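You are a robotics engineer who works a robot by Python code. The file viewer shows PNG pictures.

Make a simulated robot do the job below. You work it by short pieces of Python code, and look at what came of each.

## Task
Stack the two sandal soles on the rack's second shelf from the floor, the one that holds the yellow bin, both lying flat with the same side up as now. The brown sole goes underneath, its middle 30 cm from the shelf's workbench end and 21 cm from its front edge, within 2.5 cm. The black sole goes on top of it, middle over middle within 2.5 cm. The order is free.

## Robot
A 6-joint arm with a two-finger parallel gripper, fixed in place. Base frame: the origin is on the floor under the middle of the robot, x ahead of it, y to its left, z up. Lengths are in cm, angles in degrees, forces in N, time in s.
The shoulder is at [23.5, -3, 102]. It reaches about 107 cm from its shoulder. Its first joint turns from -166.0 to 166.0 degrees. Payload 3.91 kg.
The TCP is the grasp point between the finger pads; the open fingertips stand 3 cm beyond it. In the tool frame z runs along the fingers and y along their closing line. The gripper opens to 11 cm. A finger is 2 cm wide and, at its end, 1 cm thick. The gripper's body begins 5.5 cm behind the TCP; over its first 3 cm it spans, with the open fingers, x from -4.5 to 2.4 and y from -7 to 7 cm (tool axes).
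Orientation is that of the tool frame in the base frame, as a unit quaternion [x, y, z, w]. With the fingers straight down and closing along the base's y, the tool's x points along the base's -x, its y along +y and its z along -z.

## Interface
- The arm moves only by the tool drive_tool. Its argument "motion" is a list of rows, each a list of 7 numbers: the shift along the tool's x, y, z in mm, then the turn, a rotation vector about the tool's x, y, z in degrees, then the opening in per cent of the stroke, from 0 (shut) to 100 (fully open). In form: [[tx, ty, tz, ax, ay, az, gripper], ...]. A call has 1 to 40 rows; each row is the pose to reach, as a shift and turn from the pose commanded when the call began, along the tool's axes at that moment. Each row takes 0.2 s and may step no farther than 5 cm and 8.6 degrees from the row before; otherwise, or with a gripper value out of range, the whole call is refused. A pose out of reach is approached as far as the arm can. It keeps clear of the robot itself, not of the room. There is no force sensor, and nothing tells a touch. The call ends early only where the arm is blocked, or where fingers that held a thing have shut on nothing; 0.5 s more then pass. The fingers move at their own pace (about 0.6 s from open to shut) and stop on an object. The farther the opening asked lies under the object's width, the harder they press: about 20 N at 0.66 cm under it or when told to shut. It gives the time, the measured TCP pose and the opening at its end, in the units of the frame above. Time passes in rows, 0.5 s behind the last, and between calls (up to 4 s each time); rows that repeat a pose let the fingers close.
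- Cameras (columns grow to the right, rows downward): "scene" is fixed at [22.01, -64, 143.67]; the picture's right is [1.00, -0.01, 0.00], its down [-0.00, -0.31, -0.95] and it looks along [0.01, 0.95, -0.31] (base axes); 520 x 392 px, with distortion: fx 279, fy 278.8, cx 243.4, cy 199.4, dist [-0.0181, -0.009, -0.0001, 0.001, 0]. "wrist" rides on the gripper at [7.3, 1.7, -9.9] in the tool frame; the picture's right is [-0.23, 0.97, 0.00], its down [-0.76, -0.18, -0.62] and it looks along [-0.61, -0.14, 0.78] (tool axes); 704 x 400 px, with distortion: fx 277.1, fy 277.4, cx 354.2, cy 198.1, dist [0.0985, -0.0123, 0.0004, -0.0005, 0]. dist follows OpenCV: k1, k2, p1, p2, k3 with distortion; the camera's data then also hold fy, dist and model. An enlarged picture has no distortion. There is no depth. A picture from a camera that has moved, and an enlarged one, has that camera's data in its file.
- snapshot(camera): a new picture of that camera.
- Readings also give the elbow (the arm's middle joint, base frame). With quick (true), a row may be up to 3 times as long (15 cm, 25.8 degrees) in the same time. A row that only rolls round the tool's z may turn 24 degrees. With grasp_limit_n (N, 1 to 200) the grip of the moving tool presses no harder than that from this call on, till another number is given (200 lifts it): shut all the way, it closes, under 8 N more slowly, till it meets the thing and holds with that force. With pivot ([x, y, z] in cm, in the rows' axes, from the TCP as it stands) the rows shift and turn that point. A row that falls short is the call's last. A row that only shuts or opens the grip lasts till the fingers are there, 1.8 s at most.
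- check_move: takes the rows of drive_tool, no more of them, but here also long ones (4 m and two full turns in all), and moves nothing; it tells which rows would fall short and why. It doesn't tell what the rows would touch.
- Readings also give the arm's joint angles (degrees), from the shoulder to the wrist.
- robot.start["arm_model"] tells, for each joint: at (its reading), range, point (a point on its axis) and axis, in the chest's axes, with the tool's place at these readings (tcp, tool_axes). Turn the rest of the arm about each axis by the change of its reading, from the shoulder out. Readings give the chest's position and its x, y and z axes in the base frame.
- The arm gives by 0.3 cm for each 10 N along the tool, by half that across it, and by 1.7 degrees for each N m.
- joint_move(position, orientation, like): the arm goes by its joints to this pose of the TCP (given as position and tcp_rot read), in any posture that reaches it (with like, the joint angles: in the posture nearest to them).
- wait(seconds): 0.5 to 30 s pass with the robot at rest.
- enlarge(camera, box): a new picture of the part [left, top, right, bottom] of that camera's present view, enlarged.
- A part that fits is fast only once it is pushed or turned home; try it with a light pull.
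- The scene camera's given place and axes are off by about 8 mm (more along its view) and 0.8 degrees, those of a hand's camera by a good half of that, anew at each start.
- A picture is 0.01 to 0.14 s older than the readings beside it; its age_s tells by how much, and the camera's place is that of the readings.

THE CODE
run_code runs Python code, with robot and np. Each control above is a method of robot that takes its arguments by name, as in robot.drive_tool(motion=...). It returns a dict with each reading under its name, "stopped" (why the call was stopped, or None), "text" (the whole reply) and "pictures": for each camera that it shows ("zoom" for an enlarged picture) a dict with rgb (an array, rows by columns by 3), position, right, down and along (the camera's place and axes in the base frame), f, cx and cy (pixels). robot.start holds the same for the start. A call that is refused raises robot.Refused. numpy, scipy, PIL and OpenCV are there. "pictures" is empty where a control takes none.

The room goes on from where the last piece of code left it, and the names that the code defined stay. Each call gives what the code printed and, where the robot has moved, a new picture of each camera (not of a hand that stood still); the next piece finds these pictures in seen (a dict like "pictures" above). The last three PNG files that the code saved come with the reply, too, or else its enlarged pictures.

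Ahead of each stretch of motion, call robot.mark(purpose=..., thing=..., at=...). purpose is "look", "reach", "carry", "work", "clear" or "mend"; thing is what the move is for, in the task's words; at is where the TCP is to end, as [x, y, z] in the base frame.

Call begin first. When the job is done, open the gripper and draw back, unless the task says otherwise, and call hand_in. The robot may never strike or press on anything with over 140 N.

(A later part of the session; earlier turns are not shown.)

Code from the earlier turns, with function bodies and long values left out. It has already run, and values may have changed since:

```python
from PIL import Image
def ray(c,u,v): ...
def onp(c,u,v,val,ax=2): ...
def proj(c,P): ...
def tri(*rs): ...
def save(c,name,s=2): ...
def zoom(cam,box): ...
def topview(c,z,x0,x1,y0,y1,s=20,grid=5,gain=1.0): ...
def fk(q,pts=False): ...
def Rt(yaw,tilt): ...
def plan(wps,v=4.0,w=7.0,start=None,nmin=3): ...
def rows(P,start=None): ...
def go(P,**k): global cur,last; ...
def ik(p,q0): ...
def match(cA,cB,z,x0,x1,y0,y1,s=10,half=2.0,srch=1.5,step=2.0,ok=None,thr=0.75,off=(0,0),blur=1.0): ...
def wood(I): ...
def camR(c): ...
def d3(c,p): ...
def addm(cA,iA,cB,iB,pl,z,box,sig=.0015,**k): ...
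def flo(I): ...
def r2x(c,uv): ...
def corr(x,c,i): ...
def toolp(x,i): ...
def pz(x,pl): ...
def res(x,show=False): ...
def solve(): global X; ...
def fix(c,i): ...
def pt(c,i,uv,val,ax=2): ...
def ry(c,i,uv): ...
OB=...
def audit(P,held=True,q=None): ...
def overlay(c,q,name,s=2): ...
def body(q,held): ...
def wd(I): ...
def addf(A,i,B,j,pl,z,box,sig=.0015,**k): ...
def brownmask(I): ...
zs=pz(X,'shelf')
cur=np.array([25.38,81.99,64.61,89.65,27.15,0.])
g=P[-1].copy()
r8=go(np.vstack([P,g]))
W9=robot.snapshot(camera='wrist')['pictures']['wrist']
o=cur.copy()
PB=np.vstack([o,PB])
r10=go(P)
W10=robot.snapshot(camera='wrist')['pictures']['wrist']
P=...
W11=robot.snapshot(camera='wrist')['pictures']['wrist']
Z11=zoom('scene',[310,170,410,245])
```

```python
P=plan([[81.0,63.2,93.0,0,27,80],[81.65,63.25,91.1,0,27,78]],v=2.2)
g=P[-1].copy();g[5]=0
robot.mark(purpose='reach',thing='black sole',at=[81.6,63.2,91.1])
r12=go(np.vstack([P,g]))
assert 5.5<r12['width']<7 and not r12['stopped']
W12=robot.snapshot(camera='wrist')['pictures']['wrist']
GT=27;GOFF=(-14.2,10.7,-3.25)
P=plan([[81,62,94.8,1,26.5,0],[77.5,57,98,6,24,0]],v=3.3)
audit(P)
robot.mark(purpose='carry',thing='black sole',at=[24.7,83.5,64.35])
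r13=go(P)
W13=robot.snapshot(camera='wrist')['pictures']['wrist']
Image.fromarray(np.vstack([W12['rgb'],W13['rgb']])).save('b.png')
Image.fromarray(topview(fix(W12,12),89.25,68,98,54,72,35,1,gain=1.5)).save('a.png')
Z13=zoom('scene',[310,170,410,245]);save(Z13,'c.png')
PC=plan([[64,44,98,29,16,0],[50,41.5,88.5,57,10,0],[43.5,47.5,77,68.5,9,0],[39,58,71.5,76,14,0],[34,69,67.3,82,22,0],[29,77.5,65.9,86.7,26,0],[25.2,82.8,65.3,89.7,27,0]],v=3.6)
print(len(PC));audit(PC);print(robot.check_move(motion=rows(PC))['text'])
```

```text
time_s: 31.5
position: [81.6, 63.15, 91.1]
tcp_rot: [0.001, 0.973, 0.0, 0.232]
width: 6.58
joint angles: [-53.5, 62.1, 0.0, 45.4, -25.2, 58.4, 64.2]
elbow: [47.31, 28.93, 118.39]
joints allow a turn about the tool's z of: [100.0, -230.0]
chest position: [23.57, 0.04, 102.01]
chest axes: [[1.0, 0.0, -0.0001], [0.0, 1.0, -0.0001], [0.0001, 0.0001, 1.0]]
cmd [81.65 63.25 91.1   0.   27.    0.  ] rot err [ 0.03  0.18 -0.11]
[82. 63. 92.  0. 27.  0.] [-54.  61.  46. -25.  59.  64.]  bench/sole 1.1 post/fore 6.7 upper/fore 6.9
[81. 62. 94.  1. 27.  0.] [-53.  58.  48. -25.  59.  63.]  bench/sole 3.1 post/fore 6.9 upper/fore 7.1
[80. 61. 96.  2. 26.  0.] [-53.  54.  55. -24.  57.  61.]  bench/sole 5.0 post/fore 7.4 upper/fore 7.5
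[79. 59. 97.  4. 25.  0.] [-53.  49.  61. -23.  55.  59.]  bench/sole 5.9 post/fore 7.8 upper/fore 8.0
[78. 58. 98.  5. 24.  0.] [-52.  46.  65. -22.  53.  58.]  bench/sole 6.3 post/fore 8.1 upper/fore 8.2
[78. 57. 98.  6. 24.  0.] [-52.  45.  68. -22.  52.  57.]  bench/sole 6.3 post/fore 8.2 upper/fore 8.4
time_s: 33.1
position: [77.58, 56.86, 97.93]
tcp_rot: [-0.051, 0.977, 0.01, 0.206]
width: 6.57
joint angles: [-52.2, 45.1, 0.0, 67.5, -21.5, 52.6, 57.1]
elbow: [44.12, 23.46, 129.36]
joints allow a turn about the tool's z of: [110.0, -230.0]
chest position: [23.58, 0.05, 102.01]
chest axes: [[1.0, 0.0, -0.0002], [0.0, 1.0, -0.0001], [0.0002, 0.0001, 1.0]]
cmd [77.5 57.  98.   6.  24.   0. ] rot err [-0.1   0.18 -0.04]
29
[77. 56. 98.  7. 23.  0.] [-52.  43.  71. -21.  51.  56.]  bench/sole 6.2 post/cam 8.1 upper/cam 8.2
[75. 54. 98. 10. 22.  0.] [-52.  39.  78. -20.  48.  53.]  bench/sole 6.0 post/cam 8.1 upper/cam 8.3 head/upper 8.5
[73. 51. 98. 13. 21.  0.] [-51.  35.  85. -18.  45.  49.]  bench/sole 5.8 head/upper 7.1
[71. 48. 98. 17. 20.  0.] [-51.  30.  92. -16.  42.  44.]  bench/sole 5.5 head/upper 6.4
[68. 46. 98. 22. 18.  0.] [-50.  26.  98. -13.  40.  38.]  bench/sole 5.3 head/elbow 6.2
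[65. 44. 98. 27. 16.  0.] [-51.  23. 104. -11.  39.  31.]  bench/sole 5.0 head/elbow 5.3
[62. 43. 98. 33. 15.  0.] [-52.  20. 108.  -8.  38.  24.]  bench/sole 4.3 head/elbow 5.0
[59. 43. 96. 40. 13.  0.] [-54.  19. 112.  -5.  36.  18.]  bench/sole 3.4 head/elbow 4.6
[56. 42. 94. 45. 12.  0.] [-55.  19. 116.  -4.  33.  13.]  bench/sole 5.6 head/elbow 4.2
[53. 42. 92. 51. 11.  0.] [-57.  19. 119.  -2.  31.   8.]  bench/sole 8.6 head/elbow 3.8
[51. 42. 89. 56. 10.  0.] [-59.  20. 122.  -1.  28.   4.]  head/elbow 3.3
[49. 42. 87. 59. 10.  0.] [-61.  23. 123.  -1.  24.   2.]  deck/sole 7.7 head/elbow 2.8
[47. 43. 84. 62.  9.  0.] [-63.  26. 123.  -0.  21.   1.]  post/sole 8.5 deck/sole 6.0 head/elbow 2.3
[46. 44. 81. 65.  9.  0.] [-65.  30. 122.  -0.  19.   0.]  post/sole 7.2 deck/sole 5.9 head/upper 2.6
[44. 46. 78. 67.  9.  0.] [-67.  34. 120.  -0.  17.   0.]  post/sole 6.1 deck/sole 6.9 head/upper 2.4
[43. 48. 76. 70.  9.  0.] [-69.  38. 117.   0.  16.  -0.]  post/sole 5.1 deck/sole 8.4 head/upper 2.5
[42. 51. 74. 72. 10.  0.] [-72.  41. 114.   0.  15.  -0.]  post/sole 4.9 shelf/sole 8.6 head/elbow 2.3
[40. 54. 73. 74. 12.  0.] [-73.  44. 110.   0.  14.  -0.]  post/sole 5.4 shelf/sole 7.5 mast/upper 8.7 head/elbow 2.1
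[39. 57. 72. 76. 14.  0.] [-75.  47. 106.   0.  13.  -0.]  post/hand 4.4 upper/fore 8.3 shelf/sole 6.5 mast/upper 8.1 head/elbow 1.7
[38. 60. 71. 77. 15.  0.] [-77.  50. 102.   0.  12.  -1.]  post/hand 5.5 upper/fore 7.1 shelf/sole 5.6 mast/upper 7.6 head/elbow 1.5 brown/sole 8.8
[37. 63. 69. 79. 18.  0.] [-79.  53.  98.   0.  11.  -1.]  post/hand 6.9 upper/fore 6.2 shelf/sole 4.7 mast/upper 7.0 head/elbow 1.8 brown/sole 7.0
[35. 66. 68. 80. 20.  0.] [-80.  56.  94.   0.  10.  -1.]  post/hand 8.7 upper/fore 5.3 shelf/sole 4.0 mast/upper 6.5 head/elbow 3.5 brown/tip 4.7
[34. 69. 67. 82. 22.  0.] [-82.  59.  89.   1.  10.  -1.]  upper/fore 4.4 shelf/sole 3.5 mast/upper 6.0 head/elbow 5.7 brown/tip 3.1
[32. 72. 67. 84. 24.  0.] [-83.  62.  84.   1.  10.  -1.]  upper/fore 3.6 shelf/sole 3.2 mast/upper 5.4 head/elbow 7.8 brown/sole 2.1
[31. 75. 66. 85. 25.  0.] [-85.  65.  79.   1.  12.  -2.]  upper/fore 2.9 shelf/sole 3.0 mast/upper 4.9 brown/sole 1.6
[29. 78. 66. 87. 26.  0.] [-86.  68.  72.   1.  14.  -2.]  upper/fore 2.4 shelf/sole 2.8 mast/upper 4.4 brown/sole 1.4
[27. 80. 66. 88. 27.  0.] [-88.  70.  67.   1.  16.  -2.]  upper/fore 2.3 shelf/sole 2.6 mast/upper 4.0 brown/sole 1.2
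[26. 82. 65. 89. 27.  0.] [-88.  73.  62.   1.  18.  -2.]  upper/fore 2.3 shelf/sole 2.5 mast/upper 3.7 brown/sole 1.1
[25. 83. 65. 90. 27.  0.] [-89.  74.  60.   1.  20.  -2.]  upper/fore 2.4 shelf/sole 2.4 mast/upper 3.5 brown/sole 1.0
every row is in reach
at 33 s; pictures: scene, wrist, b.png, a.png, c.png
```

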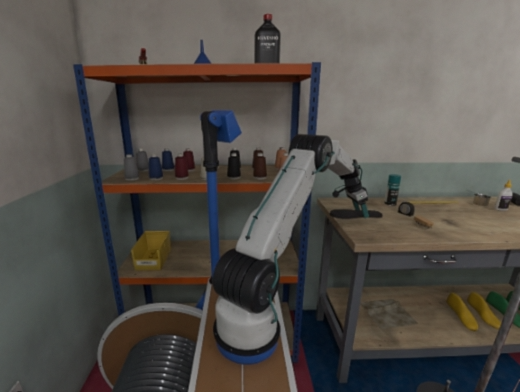

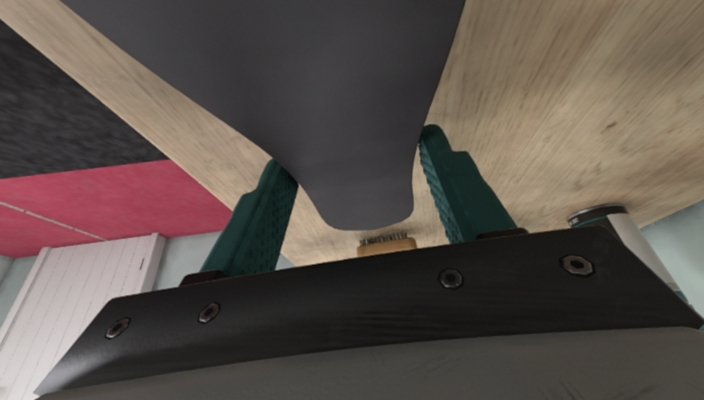

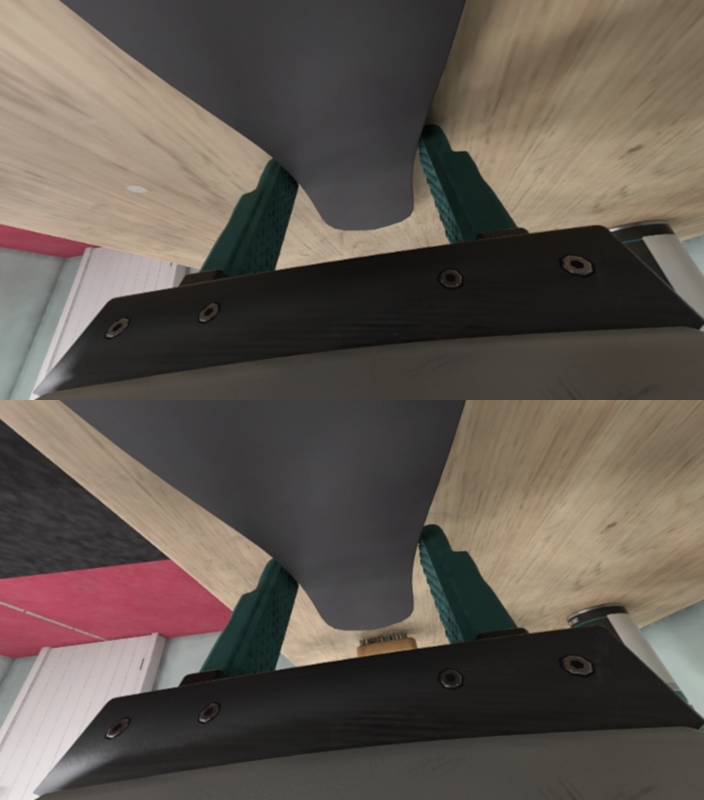

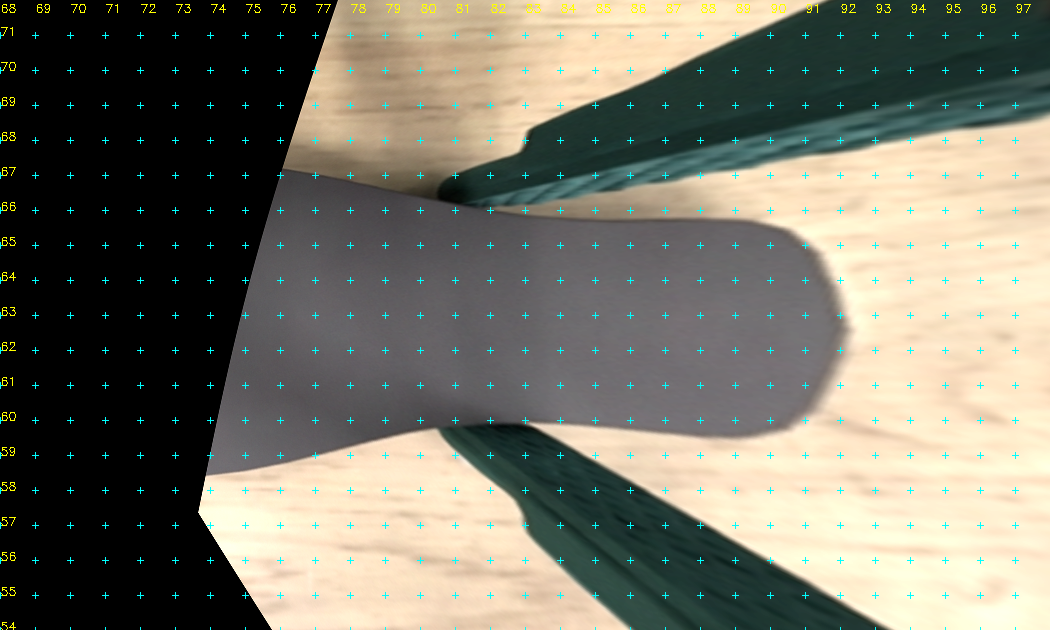

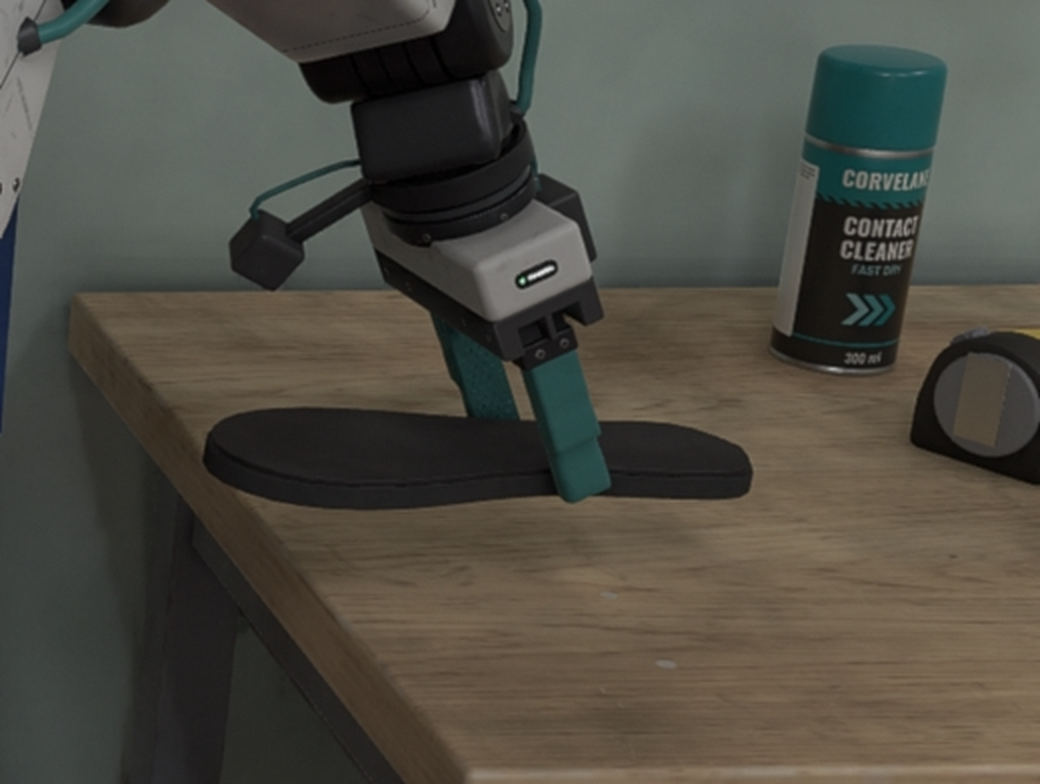

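```python
PC=plan([[64,44,98,29,16,0],[50,41.5,88.5,57,10,0],[43.5,47.5,76.7,68.5,9,0],[39.3,58,70.7,76,14,0],[34,69,67.3,82.5,22,0],[29,77.5,66.0,88,26,0],[25.1,83.1,65.3,92,27,0]],v=3.6)
PC=np.vstack([PC,[24.75,83.65,64.8,92.5,27,0],[24.72,83.72,64.33,92.5,27,0]])
audit(PC[-10:],q=[-80,56,0,94,0,10,0])
ck=robot.check_move(motion=rows(PC))['text'];assert 'every row is in reach' in ck
robot.mark(purpose='carry',thing='black sole',at=[24.7,83.7,64.3])
r14=go(PC)
W14=robot.snapshot(camera='wrist')['pictures']['wrist']
Image.fromarray(topview(fix(W14,14),zs+2.8,15,35,72,100,25,1,gain=1.3)).save('b.png')
Z14=zoom('wrist',[60,0,560,280]);Z14['rgb']=np.clip(Z14['rgb']*2.2,0,255).astype(np.uint8);save(Z14,'c.png')
```

```text
[35. 66. 68. 81. 20.  0.] [-80.  56.  94.   1.  10.  -2.]  post/hand 8.8 upper/fore 5.3 shelf/sole 3.8 mast/upper 6.5 head/elbow 3.7 brown/tip 4.5
[34. 69. 67. 83. 22.  0.] [-82.  59.  89.   2.  10.  -3.]  upper/fore 4.4 shelf/sole 3.5 mast/upper 6.0 head/elbow 5.8 brown/tip 3.0
[32. 72. 67. 85. 24.  0.] [-83.  62.  84.   3.  10.  -4.]  upper/fore 3.6 shelf/sole 3.2 mast/upper 5.4 head/elbow 7.9 brown/sole 2.0
[30. 75. 66. 87. 25.  0.] [-85.  65.  78.   4.  12.  -5.]  upper/fore 2.9 shelf/sole 3.1 mast/upper 4.9 brown/sole 1.7
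[29. 78. 66. 89. 26.  0.] [-86.  68.  72.   4.  14.  -6.]  upper/fore 2.4 shelf/sole 2.8 mast/upper 4.4 brown/sole 1.4
[27. 81. 66. 90. 27.  0.] [-87.  71.  66.   4.  17.  -7.]  upper/fore 2.2 shelf/sole 2.6 mast/upper 4.0 brown/sole 1.2
[26. 82. 65. 91. 27.  0.] [-88.  73.  61.   4.  19.  -7.]  upper/fore 2.3 shelf/sole 2.5 mast/upper 3.7 brown/sole 1.1
[25. 83. 65. 92. 27.  0.] [-89.  74.  59.   4.  20.  -7.]  upper/fore 2.4 shelf/sole 2.4 mast/upper 3.6 brown/sole 1.0
[25. 84. 65. 92. 27.  0.] [-89.  75.  57.   5.  21.  -8.]  upper/fore 2.7 shelf/sole 1.9 mast/upper 3.5 brown/sole 0.5
[25. 84. 64. 92. 27.  0.] [-89.  76.  56.   5.  21.  -8.]  upper/fore 3.0 shelf/sole 1.4 mast/upper 3.5 brown/sole 0.0
time_s: 39.8
position: [24.71, 83.5, 64.45]
tcp_rot: [0.701, -0.674, -0.169, -0.161]
width: 6.57
joint angles: [-88.8, 75.7, 0.0, 56.4, 5.1, 21.0, -7.9]
elbow: [24.33, 39.82, 108.37]
joints allow a turn about the tool's z of: [180.0, -160.0]
chest position: [23.57, 0.05, 102.01]
chest axes: [[1.0, 0.0, -0.0001], [0.0, 1.0, -0.0002], [0.0001, 0.0002, 1.0]]
cmd [24.72 83.72 64.33 92.5  27.    0.  ] rot err [-0.01  0.12 -0.22]
at 40 s; pictures: scene, wrist, b.png, c.png
```

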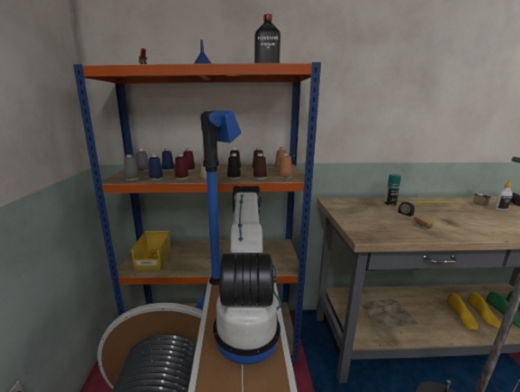

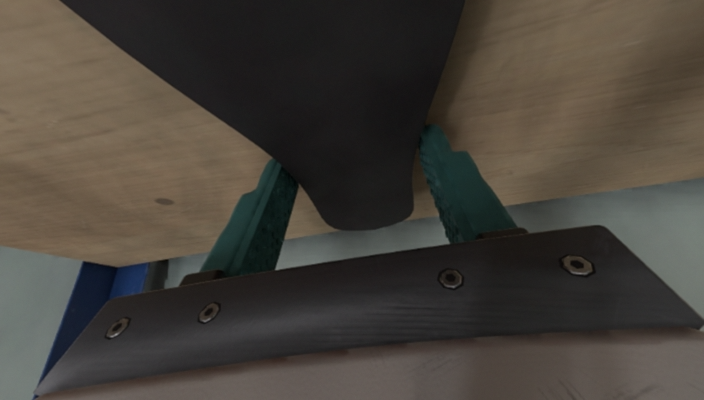

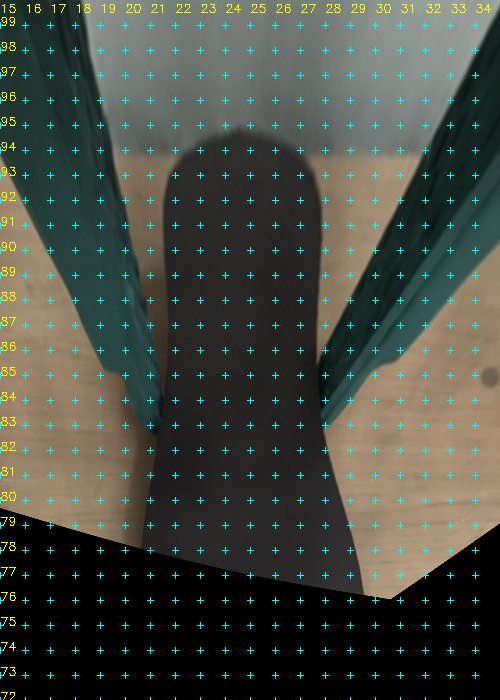

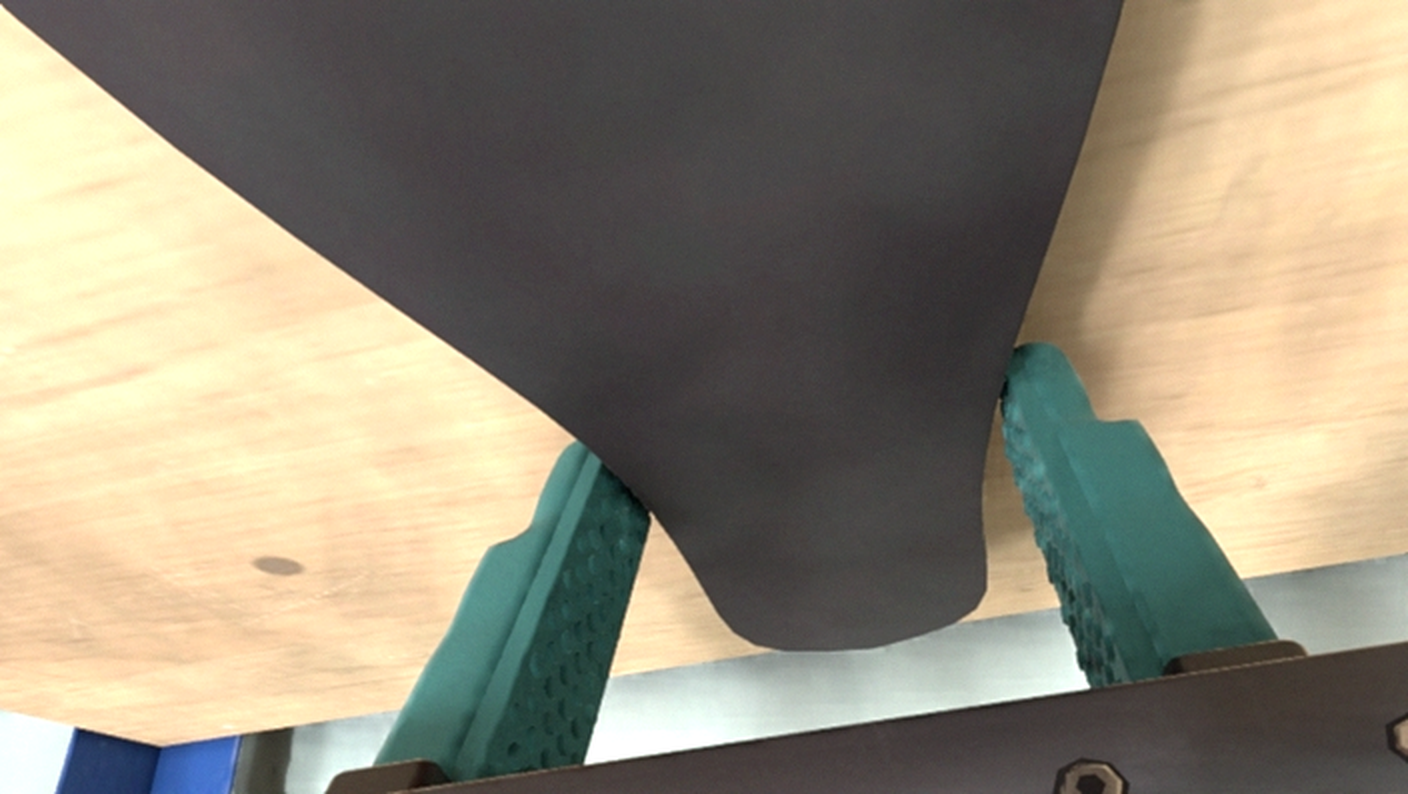

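```python
OB['brown']=([20,69.4,59.65],[29.6,94.6,62.5])
o=cur.copy();o[5]=100
P=np.vstack([o,plan([[24.8,82.6,66.1,91.5,30,100],[26.2,78.5,66.8,88.5,29.5,100],[33,69,68,82.5,22,100],[39,58,70.7,76,13,100],[44,47,78,67.7,8,100]],v=3.6,start=o)])
audit(P,held=False);print(robot.check_move(motion=rows(P))['text'])
```

```text
[ 25.  84.  64.  92.  27. 100.] [-89.  76.  56.   5.  21.  -8.]  upper/fore 3.0 shelf/tip 1.6 mast/upper 3.5 brown/tip 0.1
[ 25.  83.  66.  92.  29. 100.] [-89.  73.  61.   5.  17.  -8.]  upper/fore 2.4 shelf/tip 2.8 mast/upper 3.5 brown/tip 0.1
[ 25.  81.  67.  90.  30. 100.] [-89.  69.  69.   3.  12.  -4.]  upper/fore 2.1 shelf/tip 3.8 mast/upper 3.6 brown/tip 0.9
[ 27.  77.  67.  88.  29. 100.] [-88.  65.  77.   0.   9.  -0.]  upper/fore 2.5 shelf/tip 4.2 mast/upper 3.9 brown/tip 1.3
[ 29.  75.  67.  86.  27. 100.] [-86.  63.  82.  -1.   8.   1.]  upper/fore 3.0 shelf/tip 4.5 mast/upper 4.4 head/elbow 8.3 brown/tip 1.7
[ 31.  72.  68.  84.  25. 100.] [-84.  60.  86.  -0.   9.   1.]  upper/fore 3.5 shelf/tip 4.8 mast/upper 5.1 head/elbow 6.6 brown/tip 2.0
[ 33.  69.  68.  83.  22. 100.] [-83.  58.  90.  -0.  10.   0.]  upper/fore 4.2 shelf/tip 5.2 mast/upper 5.7 head/elbow 4.9 brown/tip 2.3
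[ 35.  66.  69.  81.  19. 100.] [-81.  56.  94.  -0.  11.   0.]  upper/fore 5.1 shelf/tip 5.7 mast/upper 6.3 head/elbow 3.1 brown/tip 3.8
[ 36.  63.  69.  79.  17. 100.] [-79.  53.  98.   0.  12.  -0.]  post/hand 7.2 upper/fore 6.0 shelf/tip 6.4 mast/upper 6.9 head/elbow 1.8 brown/tip 6.8
[ 38.  60.  70.  77.  14. 100.] [-77.  51. 102.   0.  13.  -0.]  post/hand 5.5 upper/fore 7.1 shelf/tip 7.2 mast/upper 7.6 head/elbow 1.7
[ 39.  57.  71.  75.  12. 100.] [-75.  48. 105.   0.  14.  -0.]  post/hand 4.3 upper/fore 8.4 shelf/tip 8.7 mast/upper 8.2 head/elbow 2.1
[ 41.  54.  73.  73.  11. 100.] [-73.  45. 109.   0.  15.  -0.]  post/hand 5.2 mast/upper 8.8 head/elbow 2.4
[ 42.  51.  74.  71.  10. 100.] [-71.  42. 113.   0.  16.  -0.]  post/hand 7.6 head/elbow 2.6
[ 43.  49.  76.  70.   9. 100.] [-69.  38. 115.   0.  17.  -0.]  head/upper 2.7
[ 44.  48.  77.  68.   8. 100.] [-68.  36. 117.   0.  18.  -0.]  head/upper 2.6
[ 44.  47.  78.  68.   8. 100.] [-68.  35. 118.  -0.  19.   0.]  head/upper 2.5
every row is in reach
at 40 s; pictures: scene, wrist
```

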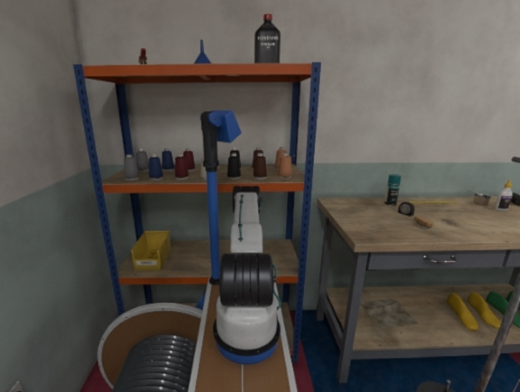

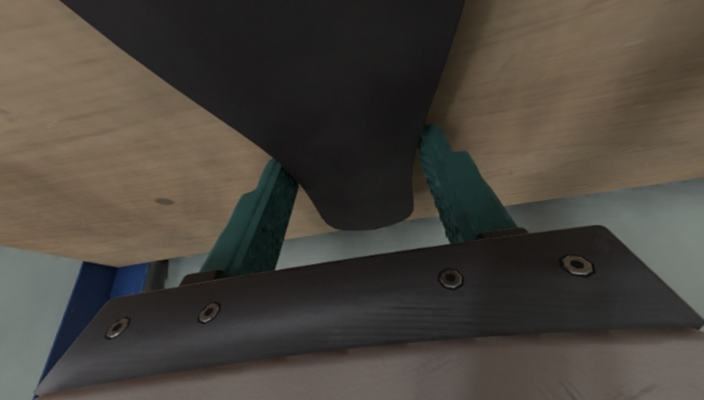

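```python
P=np.vstack([o,plan([[24.8,82.6,66.1,91.5,30,100],[26.2,78.5,66.8,88.5,29.5,100],[33,69,68,82.5,22,100],[39,58,70.7,76,13,100],[43,48.5,76,70.5,10,100]],v=3.6,start=o)])
robot.mark(purpose='clear',thing='black sole',at=[43,48.5,76])
r15=go(P)
Z15=zoom('wrist',[420,20,704,260])
Image.fromarray(np.hstack([topview(fix(Z15,15),zs+2.8,14,36,58,100,22,2,gain=2),topview(fix(Z15,15),zs,14,36,58,100,22,2,gain=2)])).save('b.png')
zz=dict(Z15);zz['rgb']=np.clip(Z15['rgb']*2.2,0,255).astype(np.uint8);save(zz,'c.png')
```

```text
time_s: 44.1
position: [43.0, 48.45, 75.9]
tcp_rot: [-0.575, 0.814, 0.05, 0.071]
width: 11.02
joint angles: [-69.2, 37.7, 0.0, 117.3, 1.1, 15.0, -2.4]
elbow: [34.06, 24.41, 133.52]
joints allow a turn about the tool's z of: [170.0, -170.0]
chest position: [23.57, 0.04, 102.01]
chest axes: [[1.0, 0.0, -0.0001], [0.0, 1.0, -0.0001], [0.0001, 0.0001, 1.0]]
cmd [ 43.   48.5  76.   70.5  10.  100. ] rot err [-0.04 -0.   -0.03]
at 44 s; pictures: scene, wrist, b.png, c.png
```

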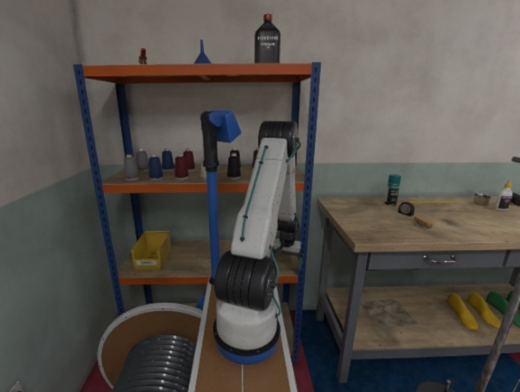

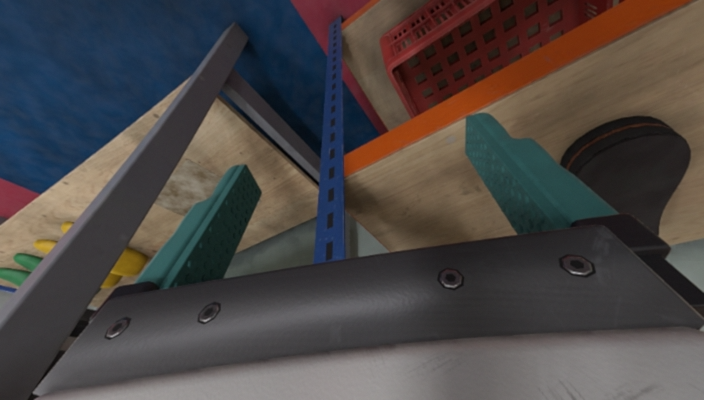

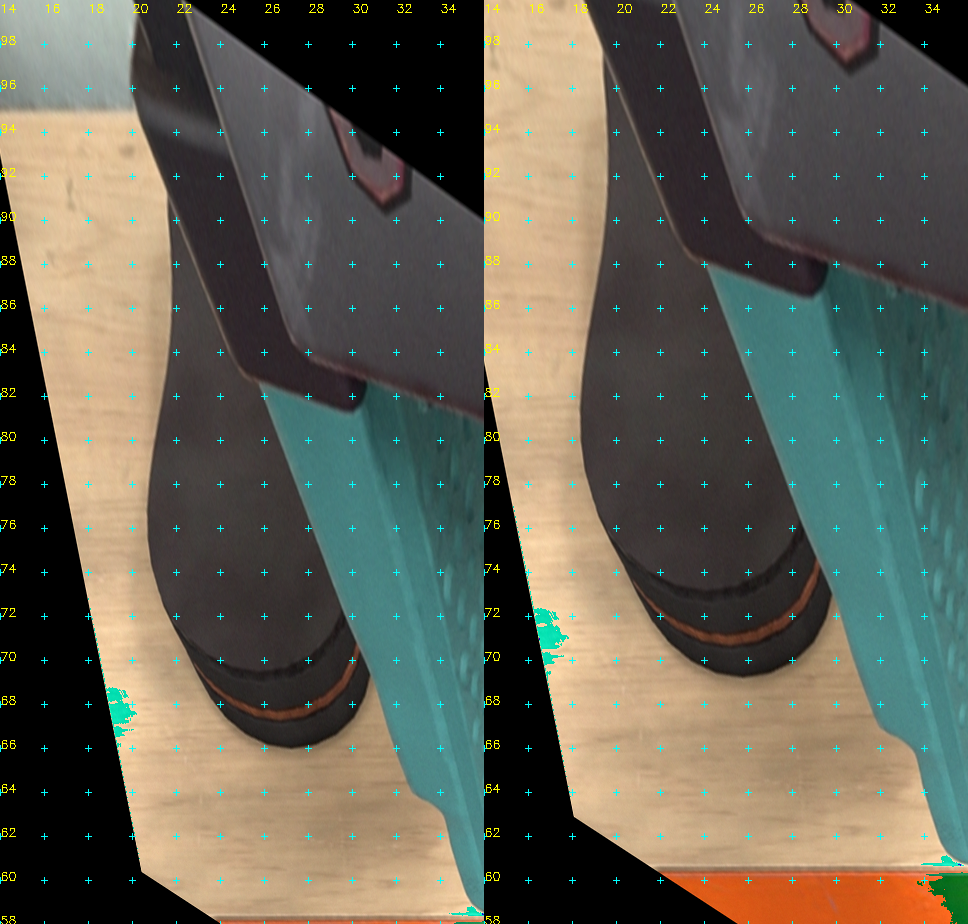

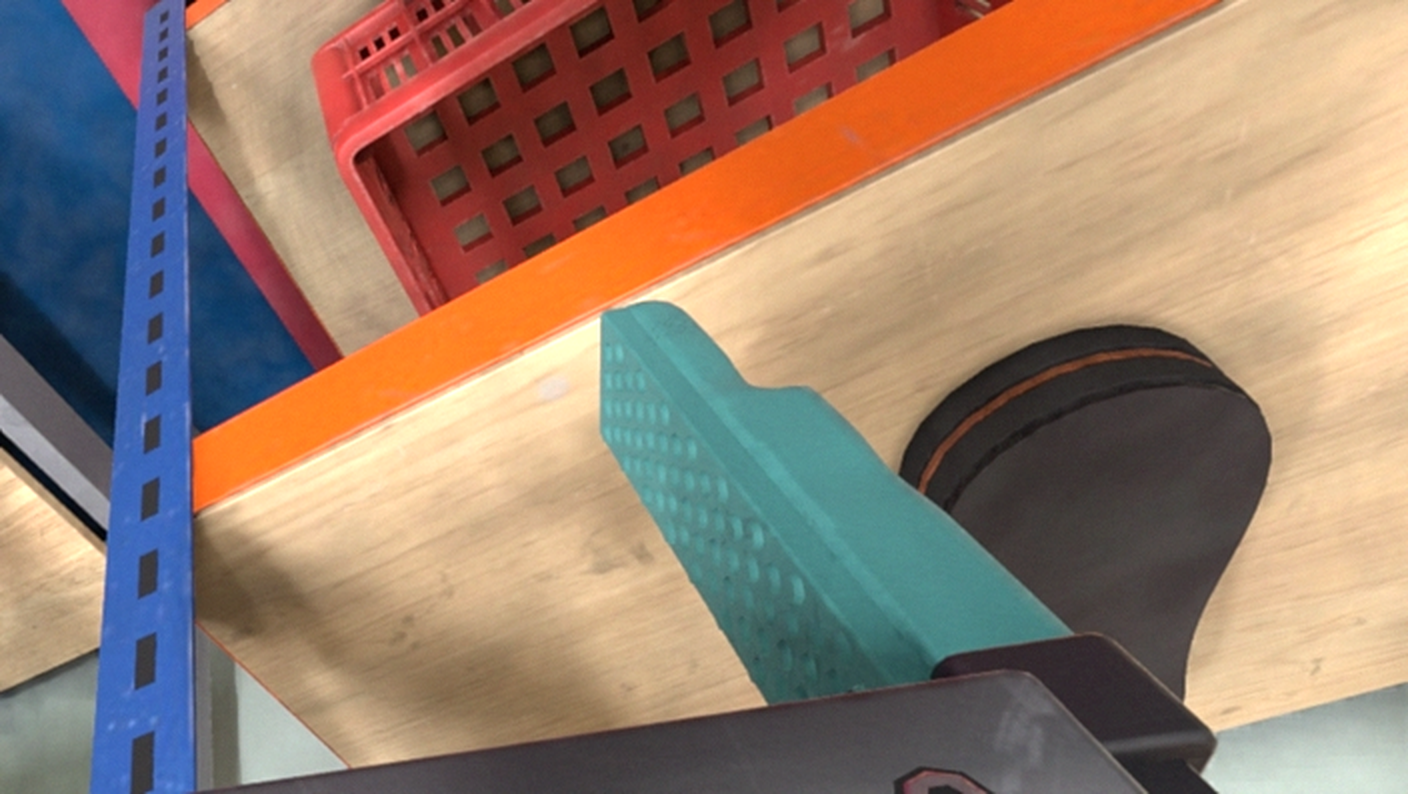

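Request:
hand_in()

```text
Handed in.
```

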